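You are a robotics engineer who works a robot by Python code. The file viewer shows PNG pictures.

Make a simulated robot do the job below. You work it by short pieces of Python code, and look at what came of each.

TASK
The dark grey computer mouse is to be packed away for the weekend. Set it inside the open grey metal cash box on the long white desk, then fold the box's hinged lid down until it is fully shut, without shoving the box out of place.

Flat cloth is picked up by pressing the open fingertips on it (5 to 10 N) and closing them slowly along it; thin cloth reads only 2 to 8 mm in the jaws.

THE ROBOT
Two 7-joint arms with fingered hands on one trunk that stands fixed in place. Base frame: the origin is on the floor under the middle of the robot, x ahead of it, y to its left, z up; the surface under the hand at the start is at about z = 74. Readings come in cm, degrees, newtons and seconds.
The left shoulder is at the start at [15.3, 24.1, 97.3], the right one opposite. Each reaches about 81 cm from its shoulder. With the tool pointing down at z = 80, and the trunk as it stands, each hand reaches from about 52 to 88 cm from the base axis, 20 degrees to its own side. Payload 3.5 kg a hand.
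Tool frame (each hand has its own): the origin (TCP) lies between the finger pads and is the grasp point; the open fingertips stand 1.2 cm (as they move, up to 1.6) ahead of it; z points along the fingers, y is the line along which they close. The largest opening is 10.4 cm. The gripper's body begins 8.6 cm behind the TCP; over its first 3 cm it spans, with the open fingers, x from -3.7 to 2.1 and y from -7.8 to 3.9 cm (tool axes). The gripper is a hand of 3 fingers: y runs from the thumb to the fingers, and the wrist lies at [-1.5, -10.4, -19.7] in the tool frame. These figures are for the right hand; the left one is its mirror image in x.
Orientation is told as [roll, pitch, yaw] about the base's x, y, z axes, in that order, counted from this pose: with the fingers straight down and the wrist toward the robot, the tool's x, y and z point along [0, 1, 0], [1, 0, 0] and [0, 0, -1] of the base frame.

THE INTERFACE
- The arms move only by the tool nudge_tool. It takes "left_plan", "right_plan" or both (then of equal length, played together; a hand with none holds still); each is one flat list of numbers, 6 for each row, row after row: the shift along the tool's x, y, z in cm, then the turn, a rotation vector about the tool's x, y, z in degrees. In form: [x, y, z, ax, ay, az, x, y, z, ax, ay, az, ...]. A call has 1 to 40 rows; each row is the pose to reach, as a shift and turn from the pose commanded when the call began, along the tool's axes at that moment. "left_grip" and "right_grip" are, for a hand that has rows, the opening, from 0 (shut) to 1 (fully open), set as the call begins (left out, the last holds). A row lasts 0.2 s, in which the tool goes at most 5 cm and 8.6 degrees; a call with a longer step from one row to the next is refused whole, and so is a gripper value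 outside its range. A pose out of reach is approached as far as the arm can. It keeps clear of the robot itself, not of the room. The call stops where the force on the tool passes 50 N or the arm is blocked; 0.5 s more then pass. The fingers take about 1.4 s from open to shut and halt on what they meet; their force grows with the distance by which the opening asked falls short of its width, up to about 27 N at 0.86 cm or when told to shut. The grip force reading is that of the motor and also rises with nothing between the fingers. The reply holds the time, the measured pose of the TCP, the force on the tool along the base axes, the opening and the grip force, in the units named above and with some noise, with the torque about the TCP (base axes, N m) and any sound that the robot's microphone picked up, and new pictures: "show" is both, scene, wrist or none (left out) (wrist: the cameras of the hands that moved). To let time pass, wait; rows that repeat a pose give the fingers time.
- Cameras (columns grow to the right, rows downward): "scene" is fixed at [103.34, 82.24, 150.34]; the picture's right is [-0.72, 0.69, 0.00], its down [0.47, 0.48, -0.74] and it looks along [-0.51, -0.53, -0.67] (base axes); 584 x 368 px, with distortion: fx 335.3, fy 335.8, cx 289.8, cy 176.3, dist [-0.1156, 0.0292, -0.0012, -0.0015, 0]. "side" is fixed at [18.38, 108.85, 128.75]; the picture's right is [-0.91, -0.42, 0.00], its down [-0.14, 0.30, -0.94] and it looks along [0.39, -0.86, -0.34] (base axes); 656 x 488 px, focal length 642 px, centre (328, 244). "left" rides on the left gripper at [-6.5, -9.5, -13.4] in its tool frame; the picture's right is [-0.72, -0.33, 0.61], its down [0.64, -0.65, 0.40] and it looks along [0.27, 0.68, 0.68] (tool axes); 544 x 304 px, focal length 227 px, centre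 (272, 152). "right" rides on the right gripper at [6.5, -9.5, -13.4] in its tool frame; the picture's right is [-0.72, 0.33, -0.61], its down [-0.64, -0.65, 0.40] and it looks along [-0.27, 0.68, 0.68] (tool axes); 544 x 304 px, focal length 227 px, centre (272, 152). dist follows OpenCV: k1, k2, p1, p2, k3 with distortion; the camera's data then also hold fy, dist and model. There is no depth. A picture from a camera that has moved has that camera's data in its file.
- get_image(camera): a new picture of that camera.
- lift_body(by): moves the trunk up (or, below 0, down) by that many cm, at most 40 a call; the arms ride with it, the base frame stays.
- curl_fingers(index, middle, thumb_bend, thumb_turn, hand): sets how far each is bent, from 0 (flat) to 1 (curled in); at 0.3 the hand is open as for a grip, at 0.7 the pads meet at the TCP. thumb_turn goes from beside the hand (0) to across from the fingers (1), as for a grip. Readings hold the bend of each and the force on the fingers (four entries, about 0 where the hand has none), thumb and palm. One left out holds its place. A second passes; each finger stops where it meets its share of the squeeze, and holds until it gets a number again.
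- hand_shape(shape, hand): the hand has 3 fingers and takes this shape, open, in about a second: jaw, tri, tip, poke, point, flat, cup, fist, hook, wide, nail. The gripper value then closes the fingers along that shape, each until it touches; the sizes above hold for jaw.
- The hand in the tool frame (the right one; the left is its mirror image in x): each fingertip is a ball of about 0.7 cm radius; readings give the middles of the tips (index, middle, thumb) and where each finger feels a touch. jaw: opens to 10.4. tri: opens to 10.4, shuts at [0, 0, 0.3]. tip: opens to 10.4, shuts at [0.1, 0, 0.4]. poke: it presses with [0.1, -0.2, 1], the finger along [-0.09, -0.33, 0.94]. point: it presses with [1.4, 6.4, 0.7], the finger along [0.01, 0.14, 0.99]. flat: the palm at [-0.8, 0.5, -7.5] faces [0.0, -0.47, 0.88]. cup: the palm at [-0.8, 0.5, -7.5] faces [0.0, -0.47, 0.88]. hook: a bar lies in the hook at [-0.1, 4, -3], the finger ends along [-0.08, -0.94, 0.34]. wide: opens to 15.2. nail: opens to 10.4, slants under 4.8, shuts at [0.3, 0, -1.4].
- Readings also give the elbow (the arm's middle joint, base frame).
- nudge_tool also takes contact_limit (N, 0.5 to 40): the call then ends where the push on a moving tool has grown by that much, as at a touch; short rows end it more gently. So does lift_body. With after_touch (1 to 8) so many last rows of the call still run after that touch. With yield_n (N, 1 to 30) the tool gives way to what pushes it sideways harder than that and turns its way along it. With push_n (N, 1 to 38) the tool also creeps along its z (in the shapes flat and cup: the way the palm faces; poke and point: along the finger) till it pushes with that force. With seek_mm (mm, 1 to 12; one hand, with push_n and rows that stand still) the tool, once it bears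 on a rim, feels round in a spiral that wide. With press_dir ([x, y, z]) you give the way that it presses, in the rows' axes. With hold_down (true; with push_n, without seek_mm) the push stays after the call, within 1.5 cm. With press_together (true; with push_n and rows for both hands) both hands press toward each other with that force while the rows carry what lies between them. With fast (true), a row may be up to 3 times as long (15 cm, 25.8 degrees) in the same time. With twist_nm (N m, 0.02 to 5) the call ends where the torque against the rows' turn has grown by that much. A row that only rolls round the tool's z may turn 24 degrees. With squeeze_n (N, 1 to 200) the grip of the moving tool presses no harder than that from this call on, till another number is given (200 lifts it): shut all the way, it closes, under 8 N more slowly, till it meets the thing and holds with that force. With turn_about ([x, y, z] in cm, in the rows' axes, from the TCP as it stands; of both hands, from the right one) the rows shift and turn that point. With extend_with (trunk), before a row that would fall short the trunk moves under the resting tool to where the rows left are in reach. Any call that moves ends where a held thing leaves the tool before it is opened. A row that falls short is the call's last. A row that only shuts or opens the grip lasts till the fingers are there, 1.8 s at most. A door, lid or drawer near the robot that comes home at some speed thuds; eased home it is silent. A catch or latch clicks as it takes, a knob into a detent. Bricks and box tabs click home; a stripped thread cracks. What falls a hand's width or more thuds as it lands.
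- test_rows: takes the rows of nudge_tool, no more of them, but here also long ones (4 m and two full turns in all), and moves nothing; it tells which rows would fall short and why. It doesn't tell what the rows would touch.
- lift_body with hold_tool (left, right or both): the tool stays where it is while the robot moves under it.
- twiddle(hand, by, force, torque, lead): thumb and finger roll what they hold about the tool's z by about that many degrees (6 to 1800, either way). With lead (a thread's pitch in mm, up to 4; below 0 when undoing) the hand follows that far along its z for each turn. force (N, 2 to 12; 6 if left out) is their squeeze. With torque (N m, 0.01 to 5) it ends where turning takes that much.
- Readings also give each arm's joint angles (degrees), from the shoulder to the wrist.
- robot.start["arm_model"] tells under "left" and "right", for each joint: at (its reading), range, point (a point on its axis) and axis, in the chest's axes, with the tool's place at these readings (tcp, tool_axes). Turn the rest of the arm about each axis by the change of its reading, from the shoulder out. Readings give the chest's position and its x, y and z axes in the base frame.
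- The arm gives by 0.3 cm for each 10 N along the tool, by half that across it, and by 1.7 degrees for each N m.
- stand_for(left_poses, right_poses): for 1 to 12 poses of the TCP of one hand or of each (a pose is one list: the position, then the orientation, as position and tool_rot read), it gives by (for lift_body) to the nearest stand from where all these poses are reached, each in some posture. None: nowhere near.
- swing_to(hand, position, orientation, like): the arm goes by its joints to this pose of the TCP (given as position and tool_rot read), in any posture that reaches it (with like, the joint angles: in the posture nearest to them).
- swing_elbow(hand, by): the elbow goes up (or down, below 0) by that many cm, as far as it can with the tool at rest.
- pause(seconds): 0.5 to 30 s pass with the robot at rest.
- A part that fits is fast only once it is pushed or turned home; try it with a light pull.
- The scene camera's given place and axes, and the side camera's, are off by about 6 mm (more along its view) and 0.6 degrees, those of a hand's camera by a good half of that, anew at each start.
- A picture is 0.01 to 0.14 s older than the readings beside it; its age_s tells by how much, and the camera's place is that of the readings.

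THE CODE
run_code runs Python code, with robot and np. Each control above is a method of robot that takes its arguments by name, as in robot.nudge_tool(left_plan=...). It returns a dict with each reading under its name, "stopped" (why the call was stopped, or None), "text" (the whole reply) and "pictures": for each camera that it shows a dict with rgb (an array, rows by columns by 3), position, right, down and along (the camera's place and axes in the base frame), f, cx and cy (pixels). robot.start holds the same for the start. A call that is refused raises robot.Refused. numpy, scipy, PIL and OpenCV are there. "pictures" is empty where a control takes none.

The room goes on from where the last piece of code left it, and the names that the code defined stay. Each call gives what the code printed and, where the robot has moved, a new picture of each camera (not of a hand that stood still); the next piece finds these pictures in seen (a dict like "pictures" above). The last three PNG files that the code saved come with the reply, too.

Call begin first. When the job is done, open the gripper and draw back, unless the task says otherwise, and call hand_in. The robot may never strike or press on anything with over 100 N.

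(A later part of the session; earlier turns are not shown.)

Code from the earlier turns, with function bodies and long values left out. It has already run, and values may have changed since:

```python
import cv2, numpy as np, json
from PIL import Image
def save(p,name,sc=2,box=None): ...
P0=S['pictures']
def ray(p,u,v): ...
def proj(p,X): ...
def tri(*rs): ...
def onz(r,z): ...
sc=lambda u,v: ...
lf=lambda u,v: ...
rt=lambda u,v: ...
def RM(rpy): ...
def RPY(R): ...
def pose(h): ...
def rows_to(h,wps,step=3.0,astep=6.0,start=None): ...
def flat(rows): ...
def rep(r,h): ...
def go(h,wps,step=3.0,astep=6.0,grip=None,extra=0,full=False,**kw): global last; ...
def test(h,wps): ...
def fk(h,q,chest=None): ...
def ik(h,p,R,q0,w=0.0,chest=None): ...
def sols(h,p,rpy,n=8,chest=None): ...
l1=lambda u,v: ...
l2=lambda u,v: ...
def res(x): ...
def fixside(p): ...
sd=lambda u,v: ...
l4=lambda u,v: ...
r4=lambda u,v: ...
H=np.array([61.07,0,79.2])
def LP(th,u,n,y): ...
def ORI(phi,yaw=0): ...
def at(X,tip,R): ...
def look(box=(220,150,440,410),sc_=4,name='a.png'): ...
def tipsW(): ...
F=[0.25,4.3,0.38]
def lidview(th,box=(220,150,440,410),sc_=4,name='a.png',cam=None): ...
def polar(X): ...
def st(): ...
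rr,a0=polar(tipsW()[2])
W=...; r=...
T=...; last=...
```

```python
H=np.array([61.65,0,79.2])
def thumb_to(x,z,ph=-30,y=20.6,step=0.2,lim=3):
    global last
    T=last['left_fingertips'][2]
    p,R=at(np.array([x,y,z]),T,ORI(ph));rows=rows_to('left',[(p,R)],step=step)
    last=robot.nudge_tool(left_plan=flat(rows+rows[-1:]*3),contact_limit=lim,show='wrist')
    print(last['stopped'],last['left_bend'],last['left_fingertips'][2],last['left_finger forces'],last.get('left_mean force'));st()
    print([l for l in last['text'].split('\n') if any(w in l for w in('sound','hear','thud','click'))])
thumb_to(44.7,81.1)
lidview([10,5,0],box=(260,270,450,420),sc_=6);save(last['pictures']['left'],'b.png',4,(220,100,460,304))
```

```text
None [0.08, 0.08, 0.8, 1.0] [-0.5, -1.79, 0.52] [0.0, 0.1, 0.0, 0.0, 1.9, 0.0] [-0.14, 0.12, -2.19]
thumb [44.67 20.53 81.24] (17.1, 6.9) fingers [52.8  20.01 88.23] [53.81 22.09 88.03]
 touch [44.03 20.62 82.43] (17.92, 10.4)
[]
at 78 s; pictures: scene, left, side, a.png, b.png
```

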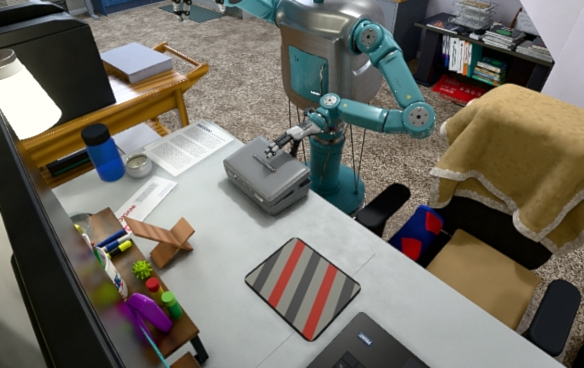

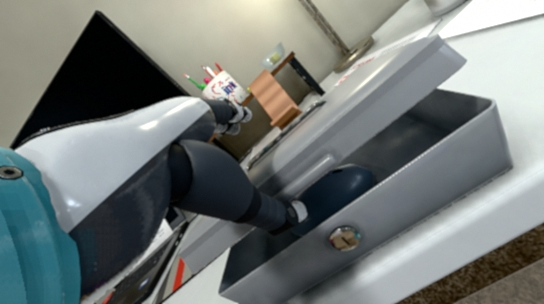

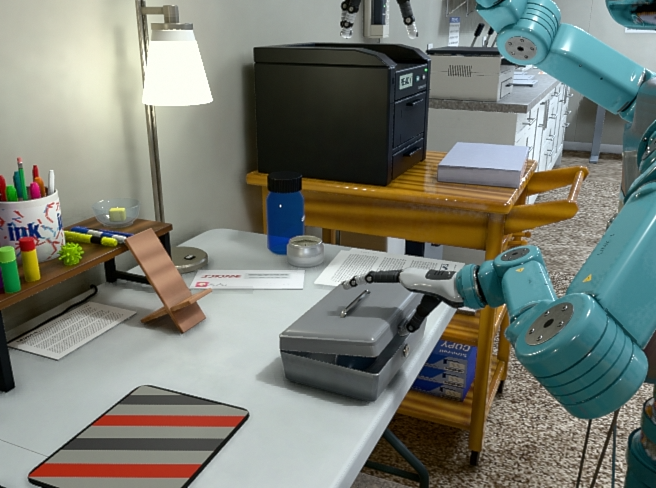

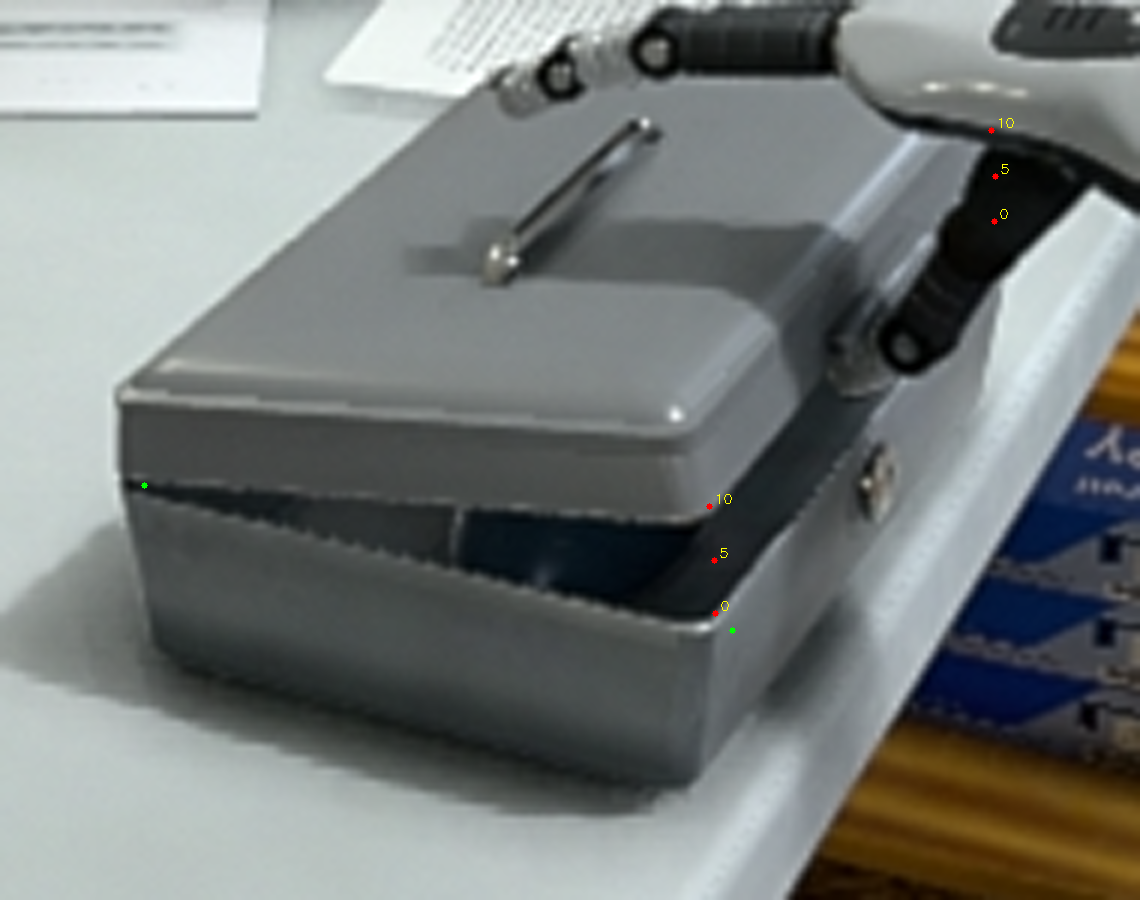

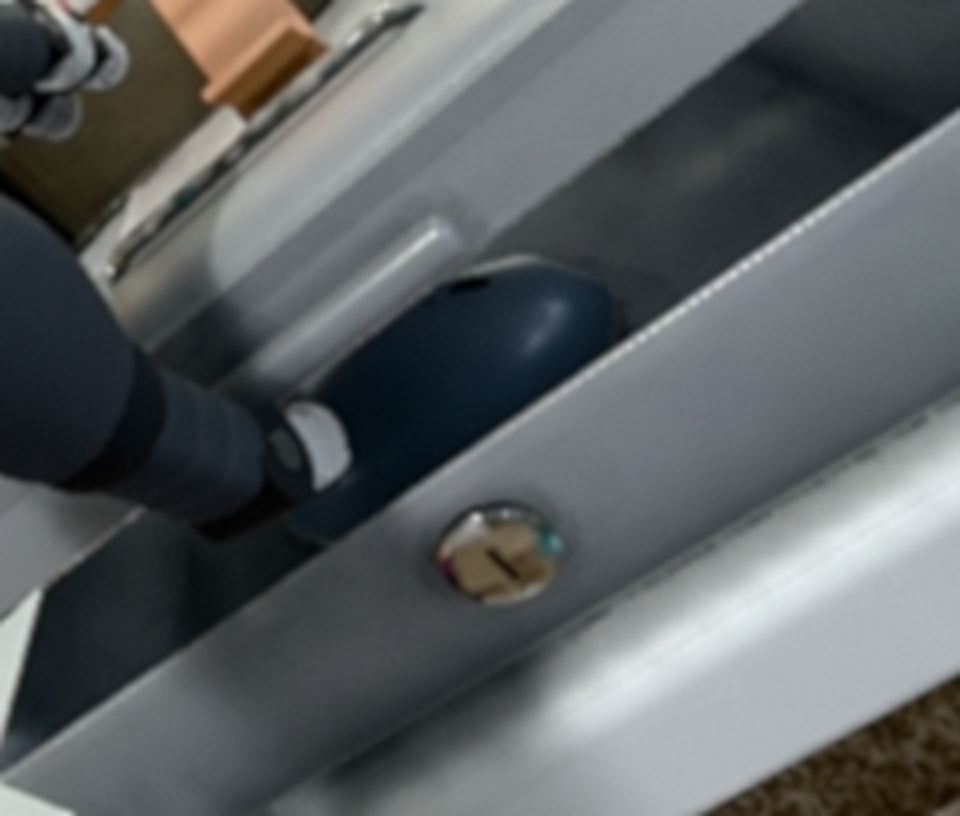

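```python
thumb_to(44.2,80.3)
if not last['stopped']: thumb_to(43.95,79.5,step=0.15)
lidview([10,5,0],box=(260,270,450,420),sc_=6);save(last['pictures']['left'],'b.png',4,(220,100,460,304))
```

```text
None [0.08, 0.08, 0.8, 1.0] [-0.5, -1.82, 0.49] [0.1, 0.0, 0.0, 0.0, 2.0, 0.0] [-0.7, -0.48, -1.63]
thumb [44.32 20.61 80.29] (17.36, 3.6) fingers [52.44 20.11 87.34] [53.44 22.2  87.15]
 touch [43.95 20.64 81.44] (17.84, 7.2)
[]
stopped in row 4 (left hand): the force on the tool changed by as much as was asked; the commanded pose now lies on the row's line, as far along as the tool got [0.08, 0.08, 0.81, 1.0] [-0.67, -1.66, 0.55] [0.1, 0.0, 0.1, 0.0, 4.3, 0.0] None
thumb [44.22 20.35 80.07] (17.45, 2.9) fingers [52.17 20.02 87.09] [53.17 22.11 86.9 ]
 touch [44.08 20.19 80.21] (17.6, 3.3)
[]
at 81 s; pictures: scene, left, side, a.png, b.png
```

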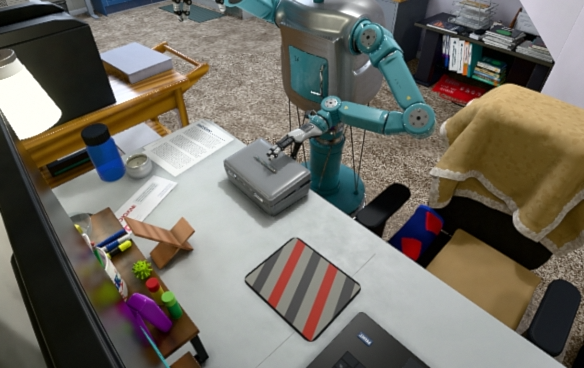

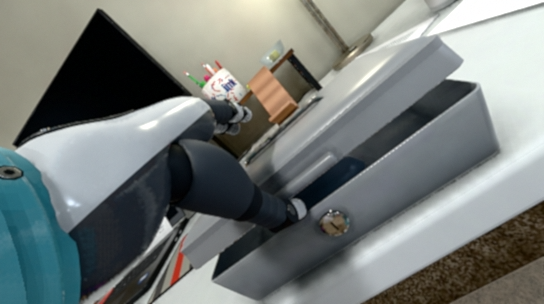

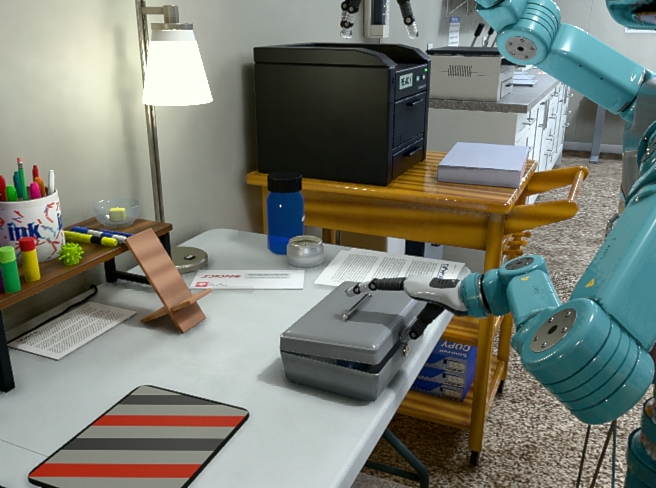

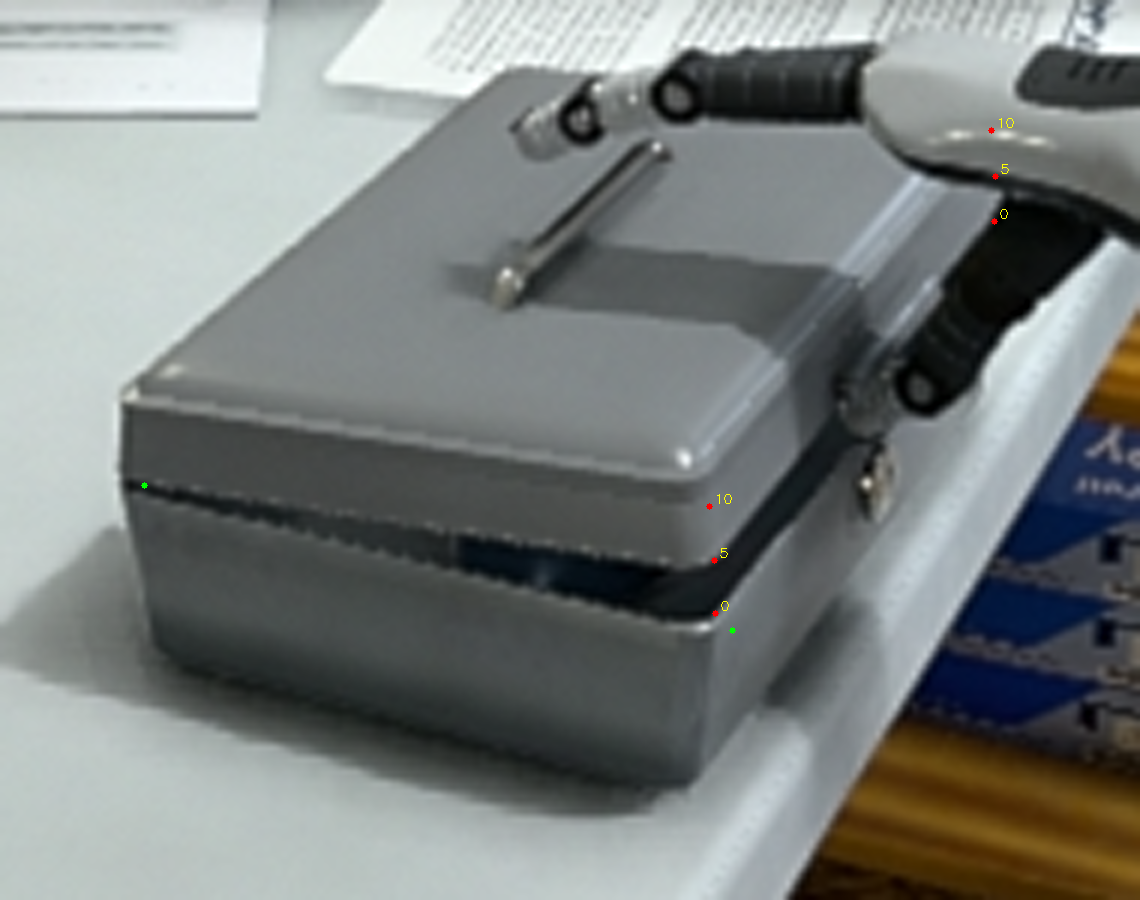

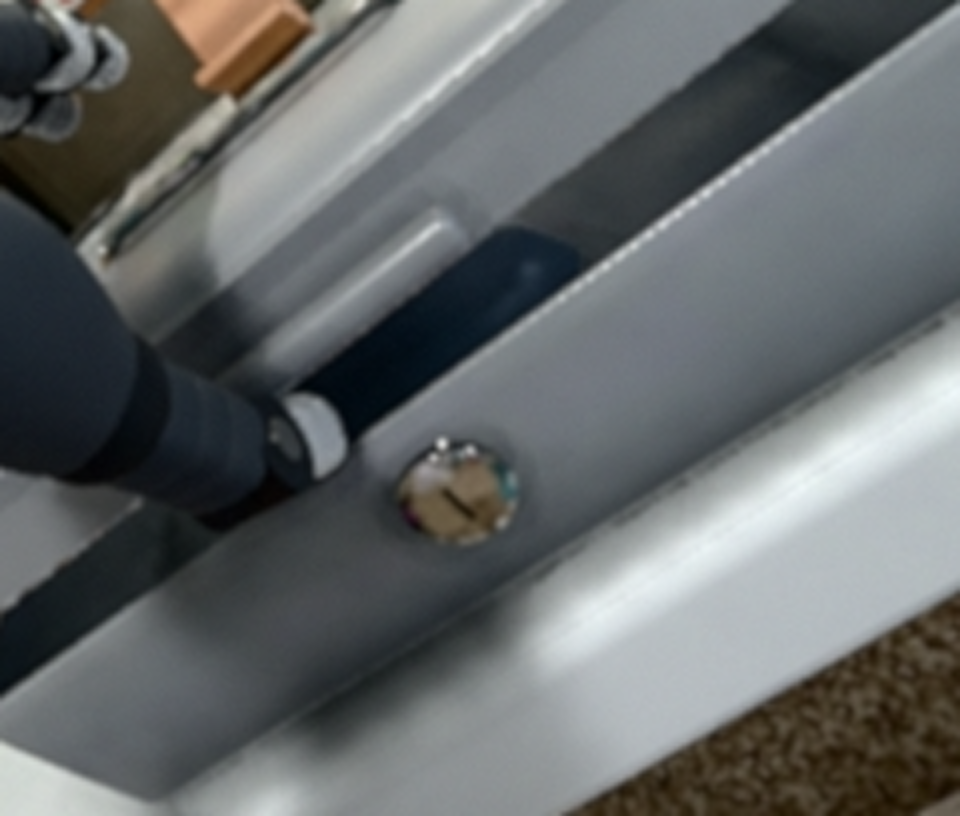

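```python
thumb_to(43.85,80.05,y=20.5,step=0.1,lim=4)
thumb_to(43.7,79.4,y=20.5,step=0.1,lim=2.5)
lidview([10,5,0],box=(260,270,450,420),sc_=6);save(last['pictures']['left'],'b.png',4,(220,100,460,304))
```

```text
None [0.08, 0.08, 0.79, 1.0] [-0.4, -1.88, 0.49] [0.1, 0.0, 0.1, 0.0, 1.9, 0.0] [-0.46, -0.28, -2.31]
thumb [43.81 20.74 79.85] (17.85, 2.1) fingers [51.98 20.14 86.93] [52.98 22.23 86.74]
 touch [43.83 20.76 80.82] (17.89, 5.2)
[]
None [0.08, 0.08, 0.8, 1.0] [-0.53, -1.98, 0.52] [0.0, 0.1, 0.0, 0.0, 2.8, 0.0] [-1.29, 1.06, -2.53]
thumb [43.5  20.39 79.67] (18.16, 1.5) fingers [51.78 19.88 86.78] [52.78 21.97 86.59]
 touch [43.84 20.43 80.42] (17.85, 3.9)
[]
at 85 s; pictures: scene, left, side, a.png, b.png
```

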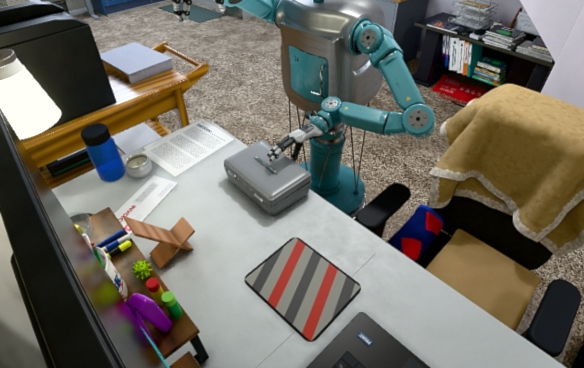

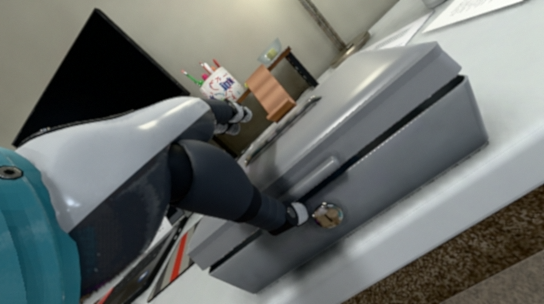

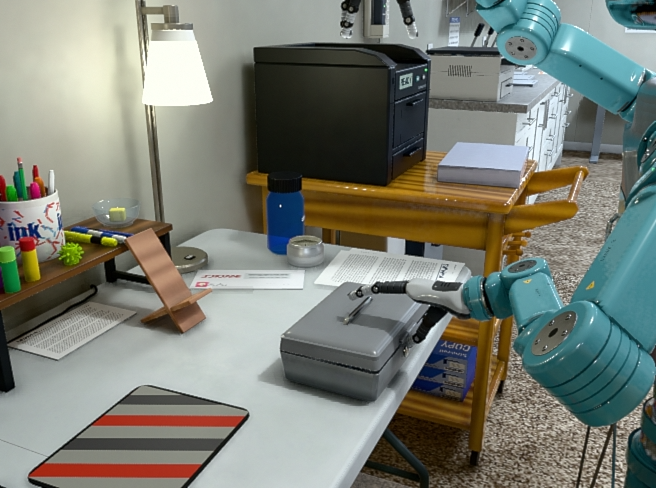

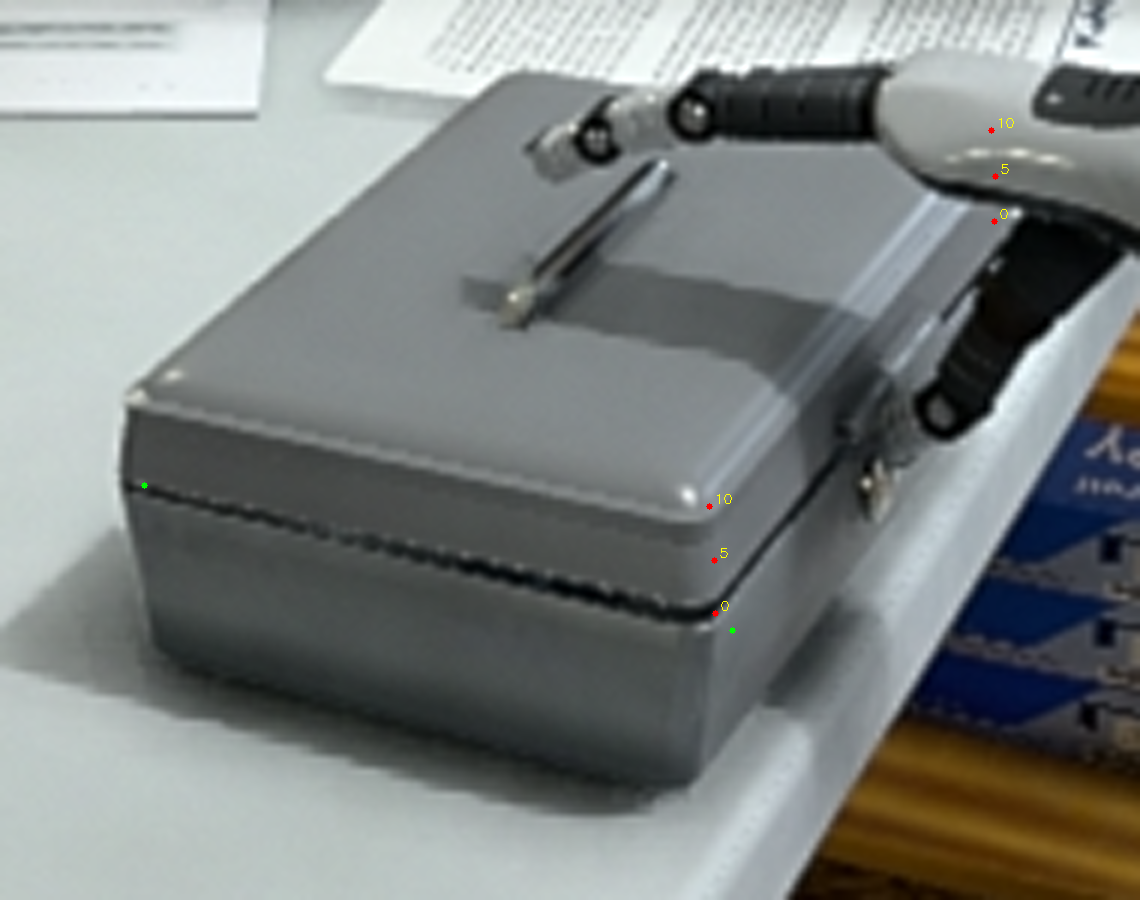

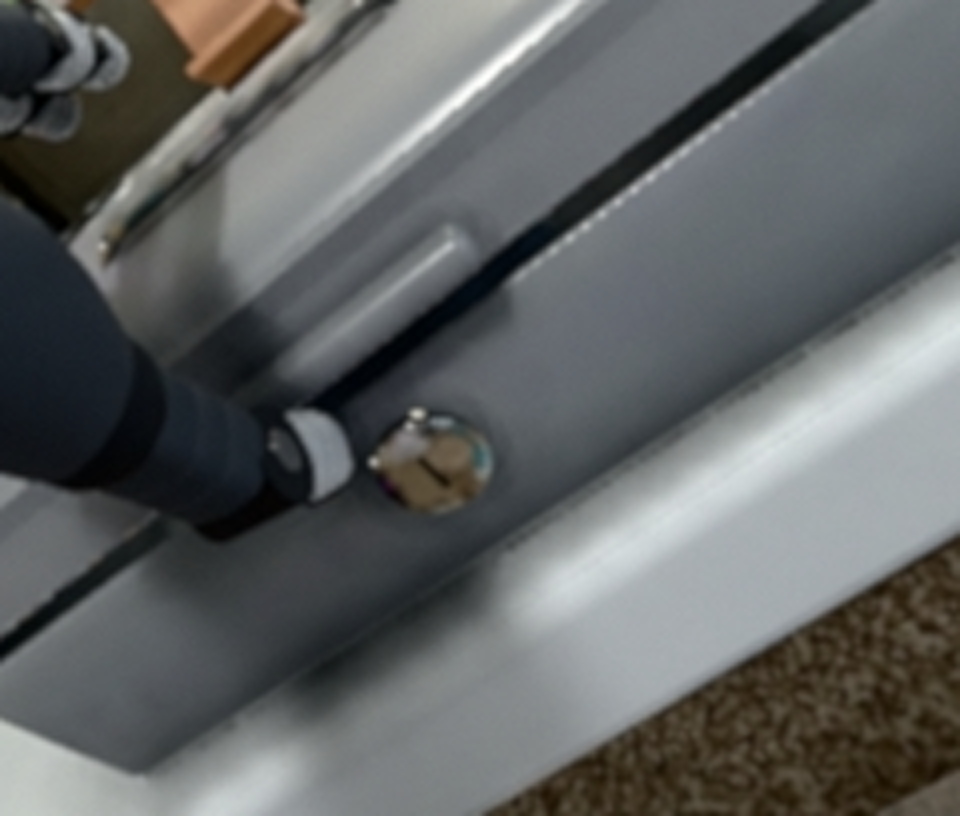

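```python
thumb_to(43.4,78.9,y=20.6,step=0.1,lim=5)
thumb_to(42.2,78.7,y=20.8,step=0.25,lim=5)
lidview([0],box=(260,270,450,420),sc_=6);save(last['pictures']['left'],'b.png',4,(220,60,500,304))
```

```text
None [0.08, 0.08, 0.81, 1.0] [-0.54, -1.61, 0.51] [0.1, 0.1, 0.1, 0.0, 0.8, 0.0] [-1.02, -0.25, -0.59]
thumb [43.68 20.51 78.96] (17.97, -0.8) fingers [51.64 20.1  85.88] [52.64 22.18 85.67]
 touch [43.7  20.5  79.61] (17.96, 1.3)
['heard: click']
None [0.08, 0.08, 0.8, 1.0] [-0.18, -1.49, 0.36] [0.0, 0.1, 0.1, 0.0, 0.1, 0.0] [-0.08, 0.17, -0.04]
thumb [42.26 21.29 79.01] (19.39, -0.6) fingers [50.19 20.43 85.74] [51.19 22.52 85.55]
[]
at 89 s; pictures: scene, left, side, a.png, b.png
```

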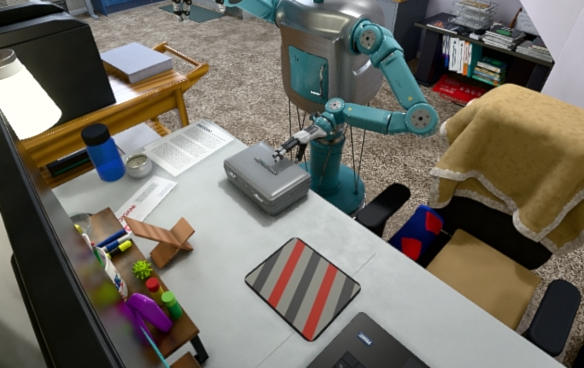

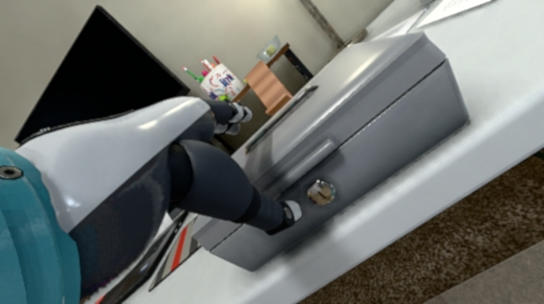

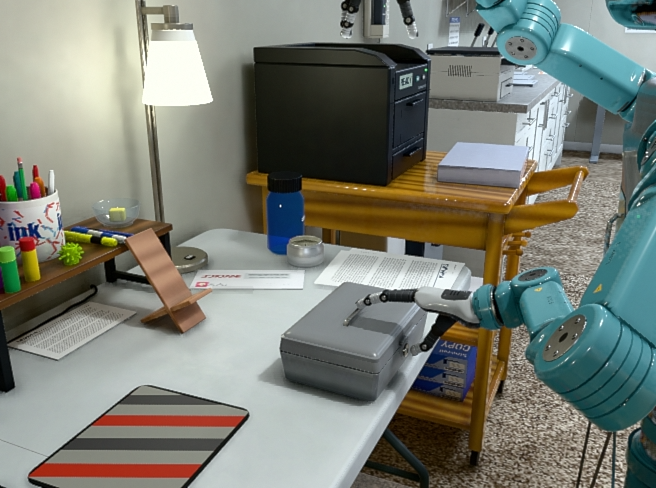

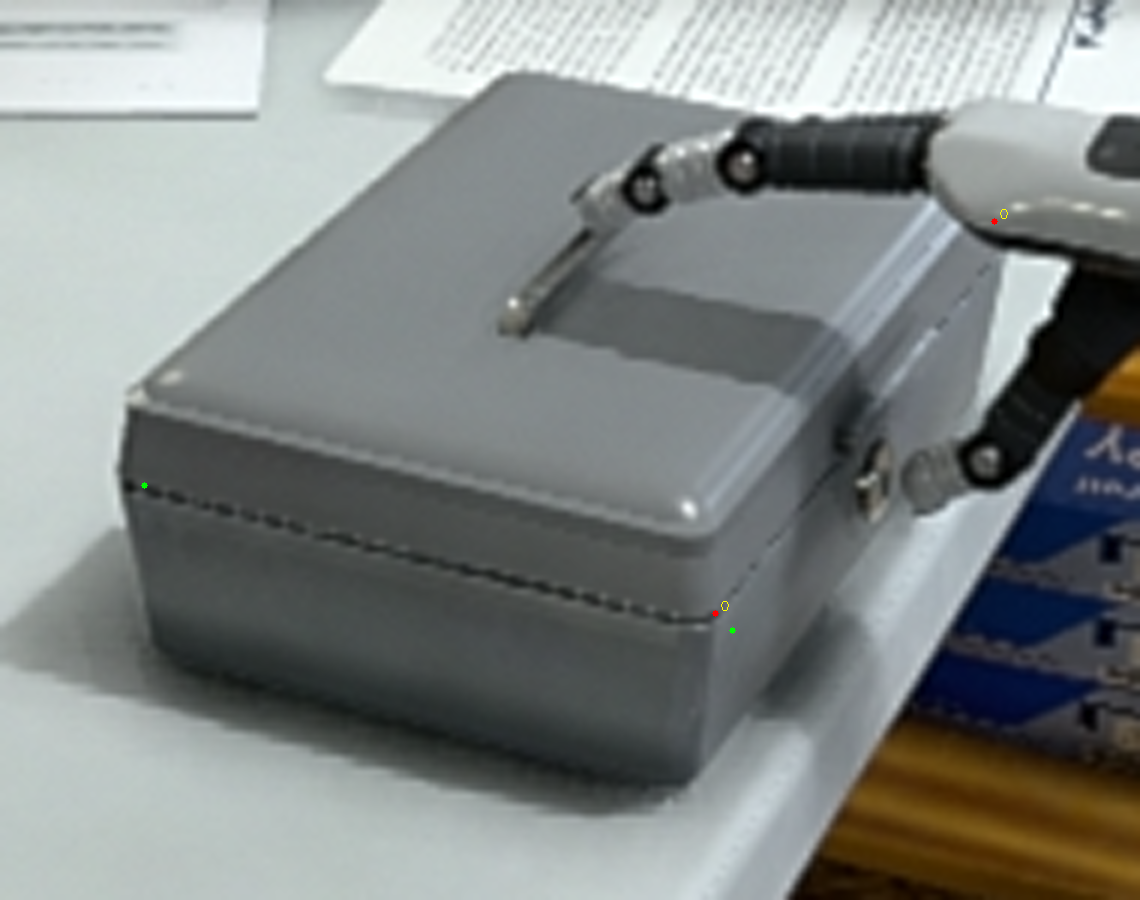

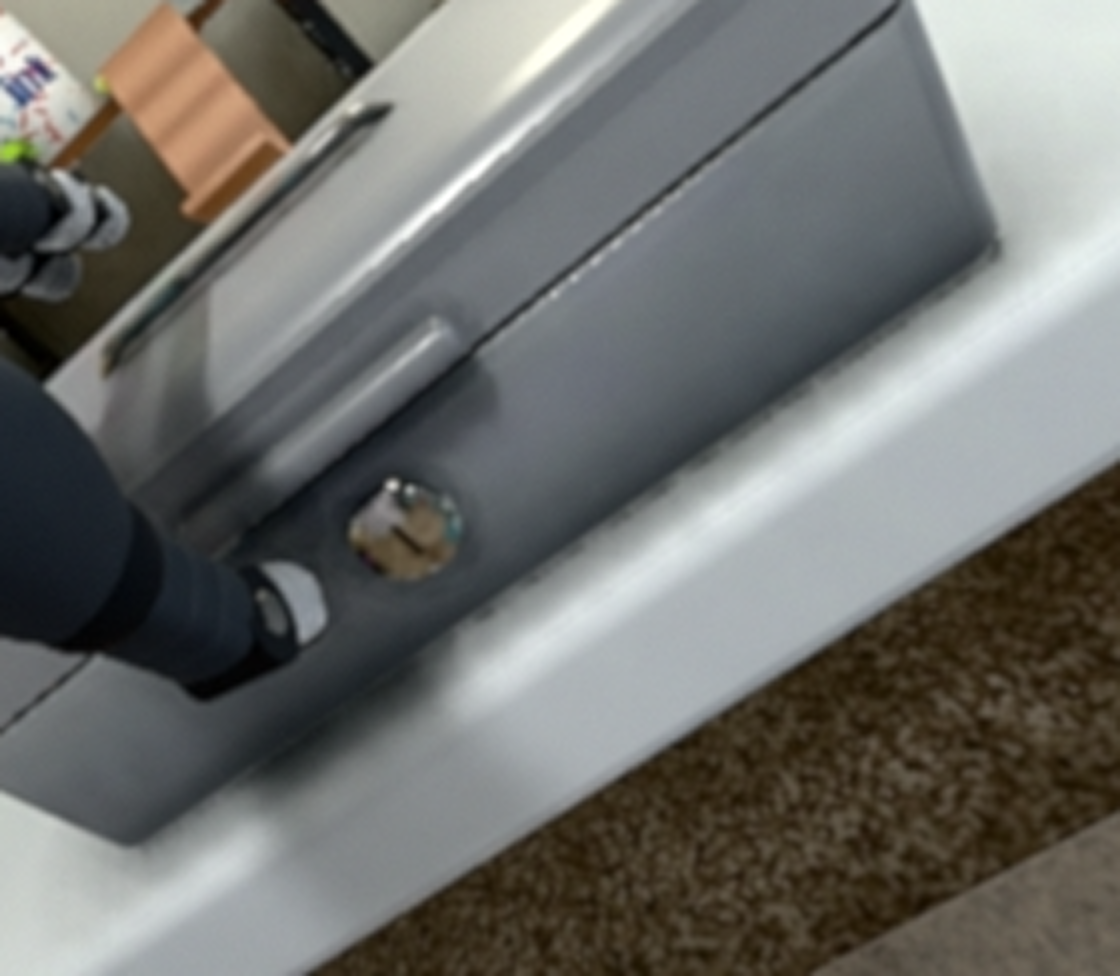

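```python
p,R=pose('left')
r=go('left',[(p+[-0.3,0.5,4.5],R)],step=0.6,contact_limit=3);st()
if not r['stopped']:
    W=[(p+[2,4,9],ORI(-22)),([54,36,97],ORI(0)),([52,40,104],ORI(0))]
    t=test('left',W)
    if 'every row is in reach' in t['text']:
        r=go('left',W,step=1.5,astep=4,extra=1)
        last=robot.hand_shape(shape='jaw',hand='left');rep(last,'left')
PF={c:robot.get_image(camera=c)['pictures'][c] for c in ('scene','side','left','right')}
def pair(c,box,s,name):
    Image.fromarray(np.hstack([cv2.resize(P[c]['rgb'][box[1]:box[3],box[0]:box[2]],None,fx=s,fy=s,interpolation=cv2.INTER_CUBIC) for P in (P0,PF)])).save(name)
pair('scene',(190,120,380,350),4,'a.png');pair('side',(260,270,450,420),4,'b.png')
```

```text
t 90.9 stopped None {'position': [43.49, 21.75, 82.65], 'tool_rot': [0.2, -29.9, -0.2], 'ft_force': [-0.6, -0.2, -1.0], 'wrist_torque': [0.02, 0.01, 0.02], 'width': 9.06, 'finger_force': 0.1, 'shape': 'fingers', 'bend': [0.08, 0.08, 0.8, 1.0], 'finger forces': [0.0, 0.1, 0.0, 0.0, 0.0, 0.0], 'fingertips': [[-1.0, 8.74, -1.52], [1.09, 9.51, -0.85], [-0.18, -1.49, 0.36]], 'joint angles': [36.5, 63.6, -72.4, 144.0, -26.7, -77.1, 87.6], 'elbow': [16.64, 49.88, 98.1]} chest [7.2, 0.03, 112.5]
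thumb [42.38 21.58 81.59] (19.42, 7.1) fingers [50.31 20.72 88.32] [51.31 22.81 88.13]
left hand would fall short: row 1, 2, 3, 4 (row 1: joint 4 at its end (1 is at the shoulder); short by 7.5 cm and 8.0 degrees; another posture of the arm reaches the last pose; with extend_with the robot looks for a place from which the rows are in reach)
left fingertips at the last pose, as now bent (base frame): [[60.5, 39.2, 105.5], [61.2, 41.3, 104.9], [50.2, 39.9, 103.5]]
at 91 s; pictures: scene, left, side, a.png, b.png
```

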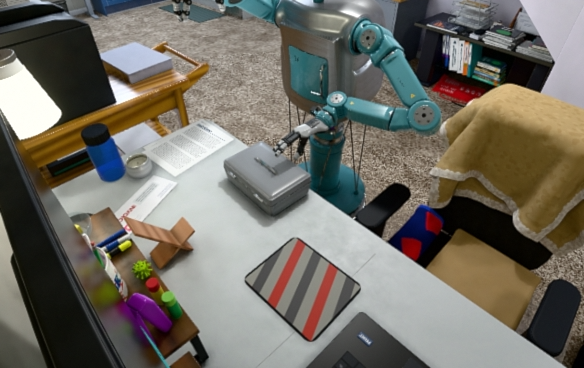

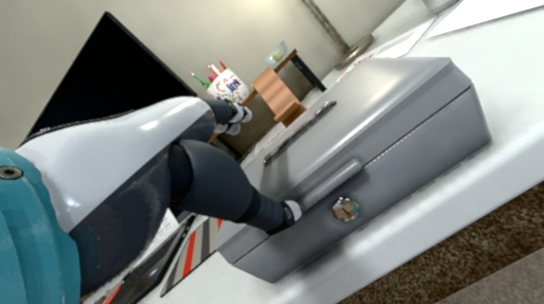

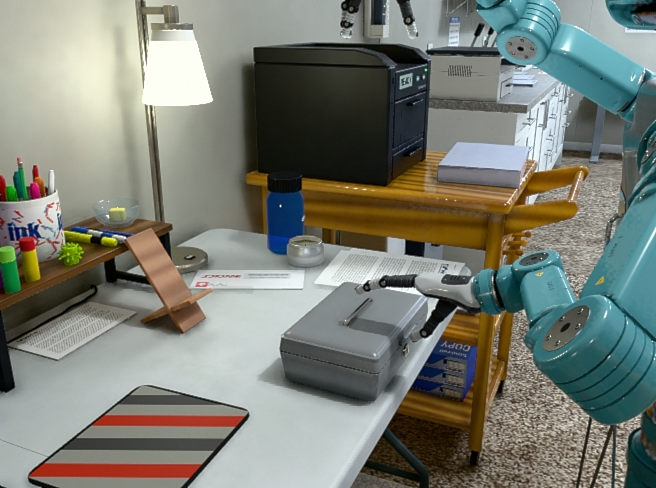

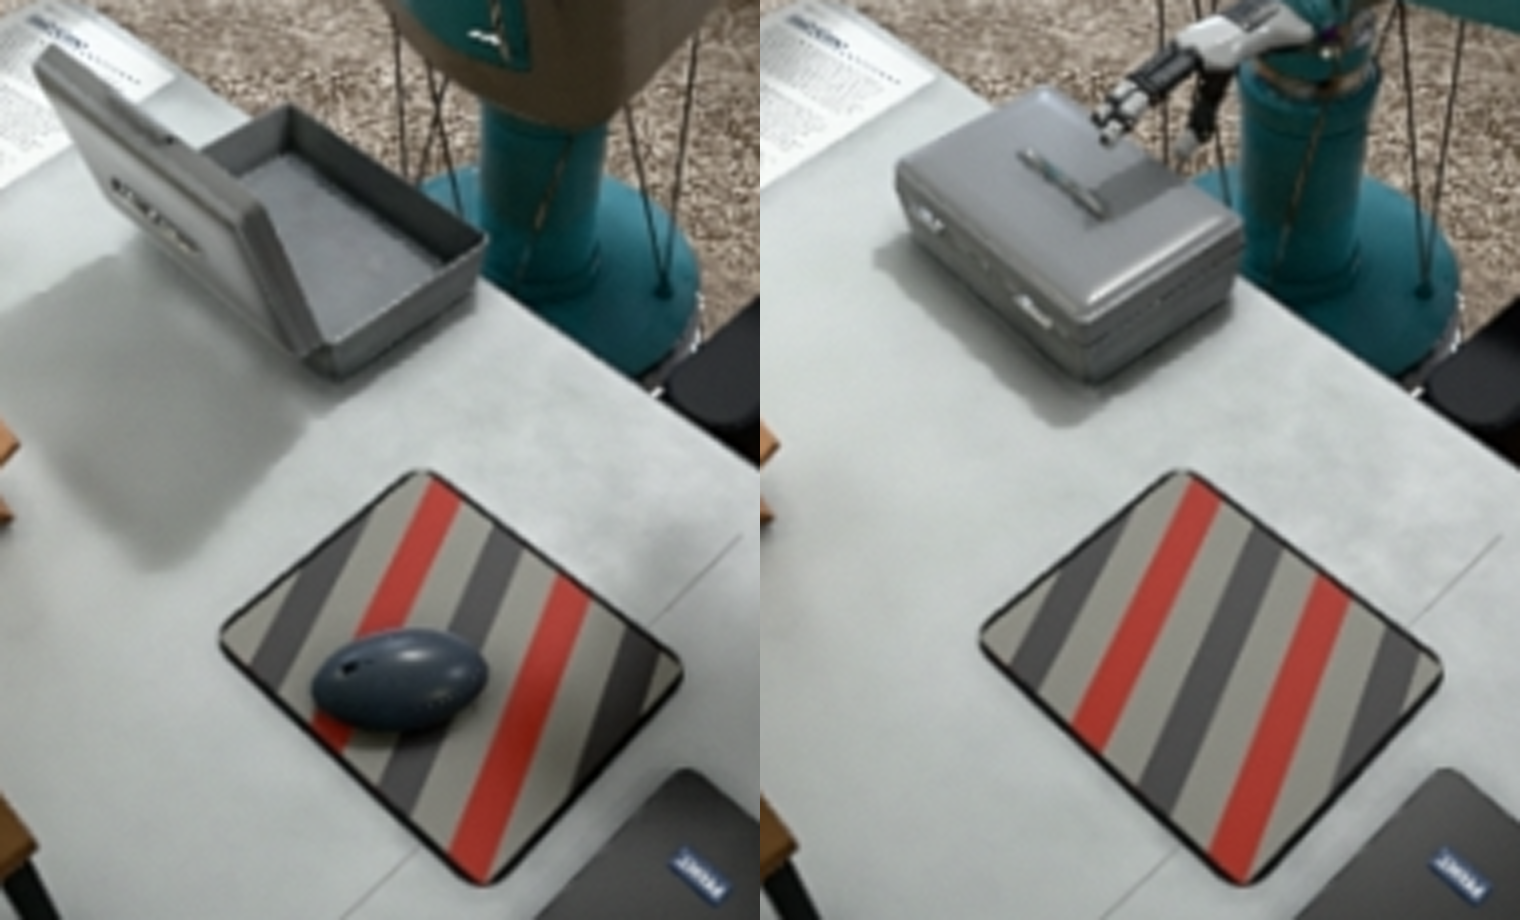

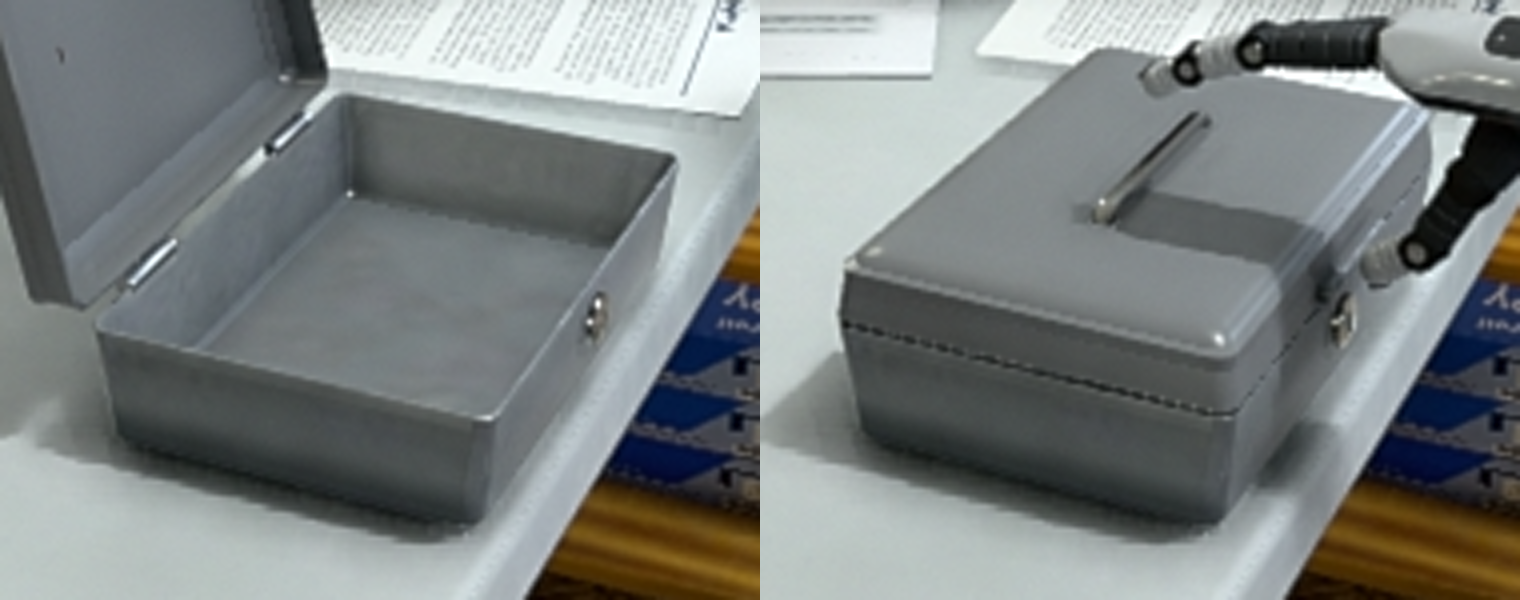

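```python
last=robot.lift_body(by=14);rep(last,'left');st()
```

```text
t 93.2 stopped None {'position': [43.4, 21.88, 96.57], 'tool_rot': [-0.1, -30.2, 0.0], 'ft_force': [0.4, -0.8, 0.4], 'wrist_torque': [0.04, -0.01, 0.02], 'width': 9.06, 'finger_force': 0.0, 'shape': 'fingers', 'bend': [0.08, 0.08, 0.8, 1.0], 'finger forces': [0.0, 0.0, 0.1, 0.1, 0.0, 0.0], 'fingertips': [[-1.0, 8.74, -1.52], [1.09, 9.51, -0.85], [-0.18, -1.49, 0.36]], 'joint angles': [-1.4, 40.4, -26.9, 137.5, -17.8, -61.7, 53.9], 'elbow': [5.05, 42.53, 102.6]} chest [3.16, -0.03, 126.51]
thumb [42.29 21.7  95.51] (25.31, 40.1) fingers [ 50.19  20.88 102.28] [ 51.19  22.97 102.09]
at 93 s; pictures: scene, right, left, side
```

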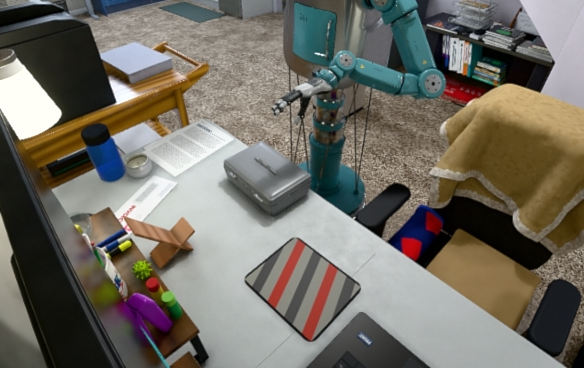

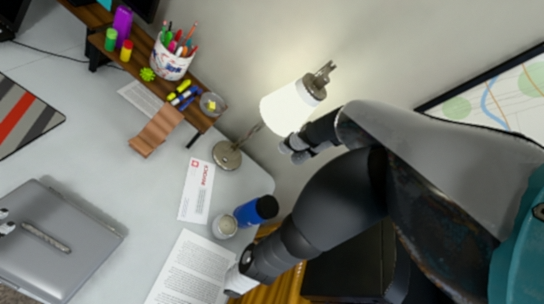

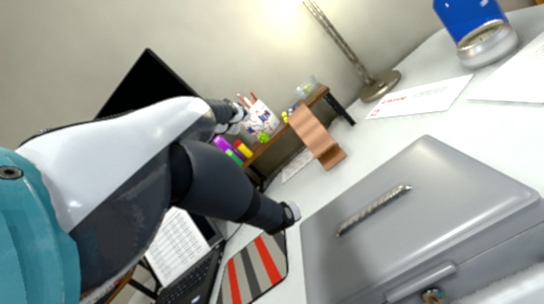

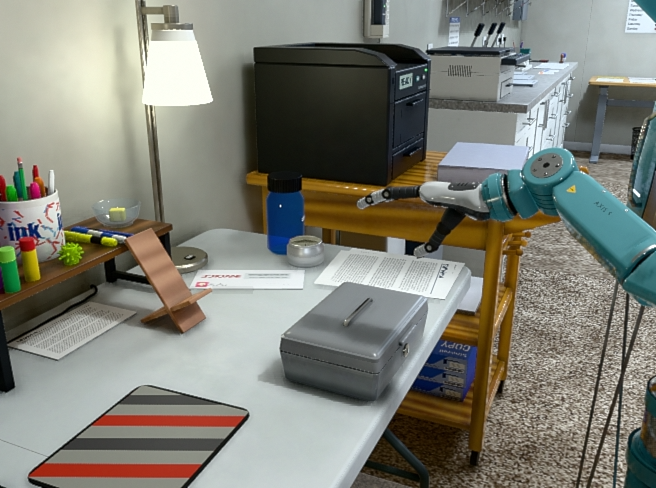

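```python
last=robot.lift_body(by=6)
last=robot.hand_shape(shape='jaw',hand='left');last=robot.pause(seconds=2);rep(last,'left');st()
PF={c:robot.get_image(camera=c)['pictures'][c] for c in ('scene','side')}
pair('scene',(0,60,584,368),1.4,'a.png');pair('side',(260,270,450,420),4,'b.png')
```

```text
t 97.5 stopped None {'position': [43.33, 21.82, 102.61], 'tool_rot': [-0.2, -30.3, 0.0], 'ft_force': [0.1, -0.2, 0.3], 'mean force': [-0.03, 0.1, -0.08], 'wrist_torque': [-0.01, -0.01, 0.01], 'width': 9.65, 'finger_force': 0.0, 'shape': 'jaw', 'bend': [0.31, 0.3, 0.28, 0.97], 'finger forces': [0.0, 0.0, 0.0, 0.0, 0.0, 0.1], 'fingertips': [[-0.59, 5.85, 0.37], [1.12, 5.85, 0.4], [-0.04, -5.98, 0.06]], 'joint angles': [-8.7, 21.4, -13.2, 135.5, -10.8, -56.3, 29.5], 'elbow': [0.71, 34.48, 104.1]} chest [1.84, 0.03, 132.59]
thumb [38.2  21.78 99.54] (31.04, 40.9) fingers [ 48.57  21.23 105.24] [ 48.58  22.94 105.21]
at 98 s; pictures: scene, right, left, side, a.png, b.png
```

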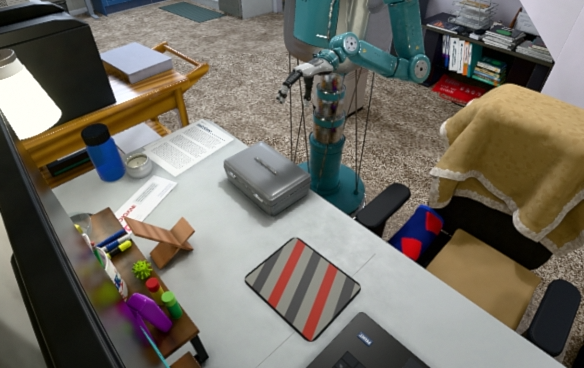

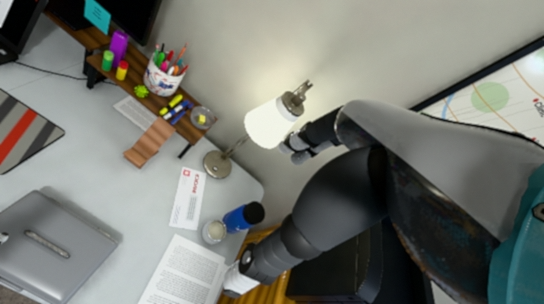

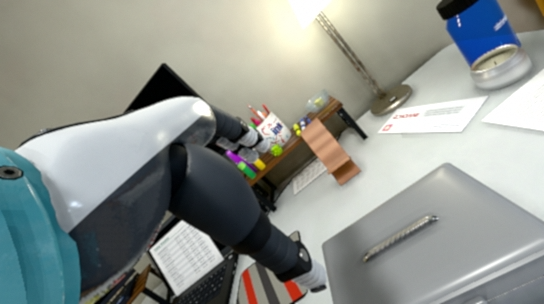

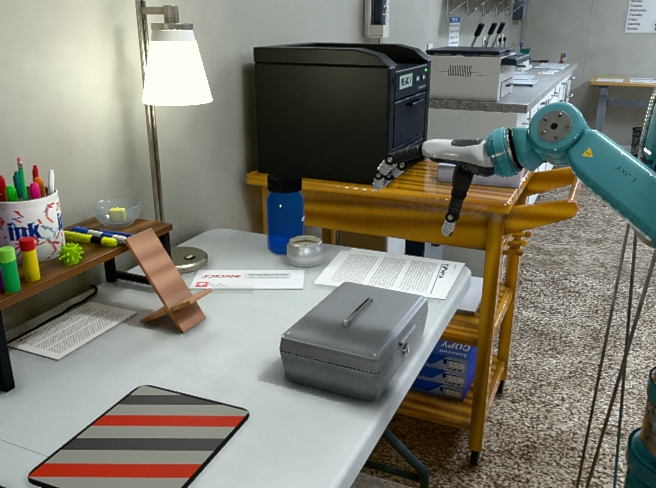

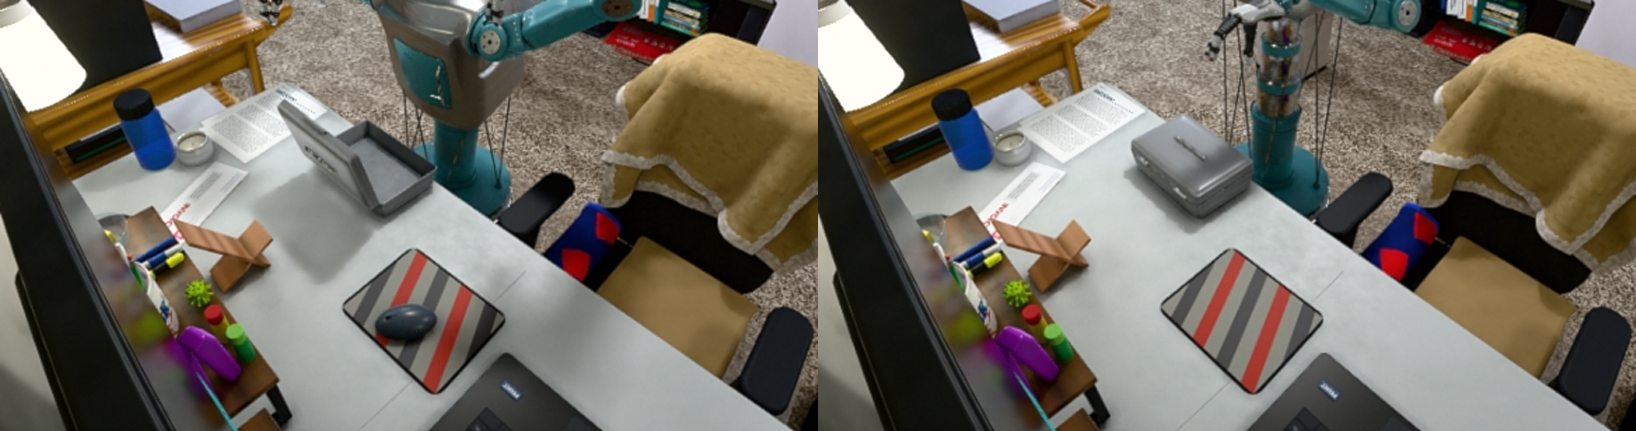

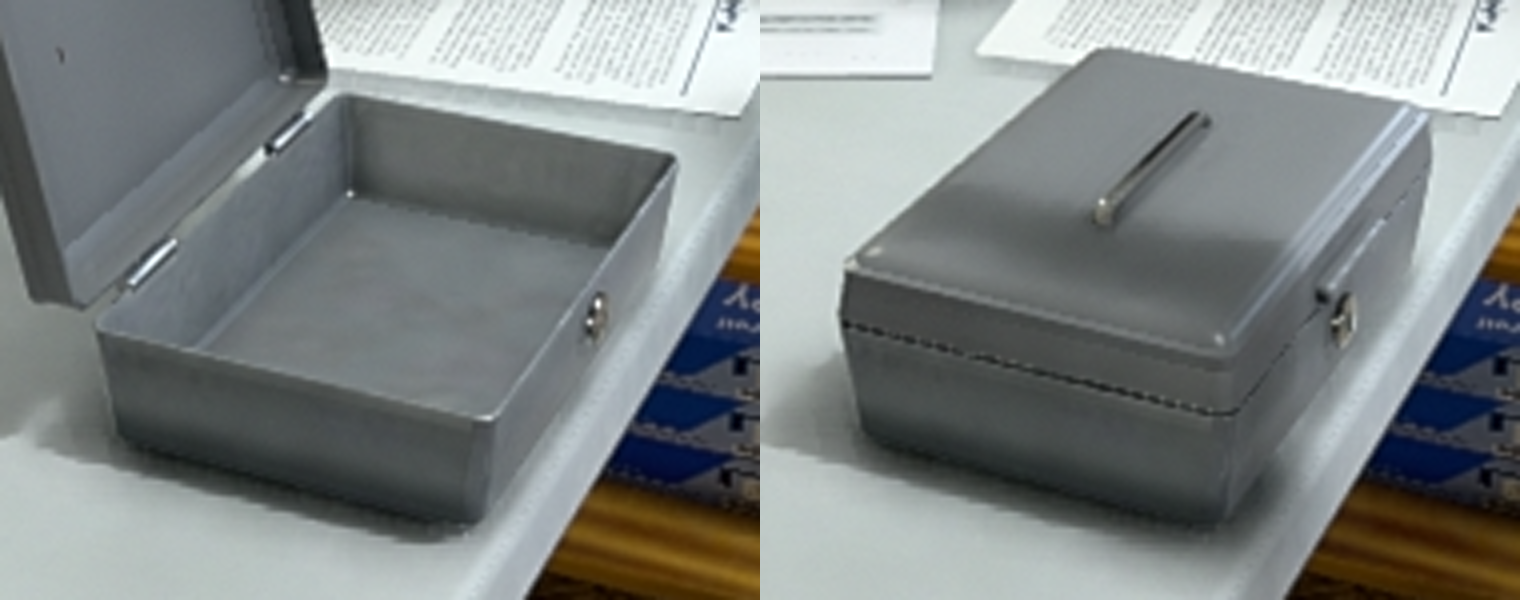

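Request:
hand_in()

```text
Handed in.
```

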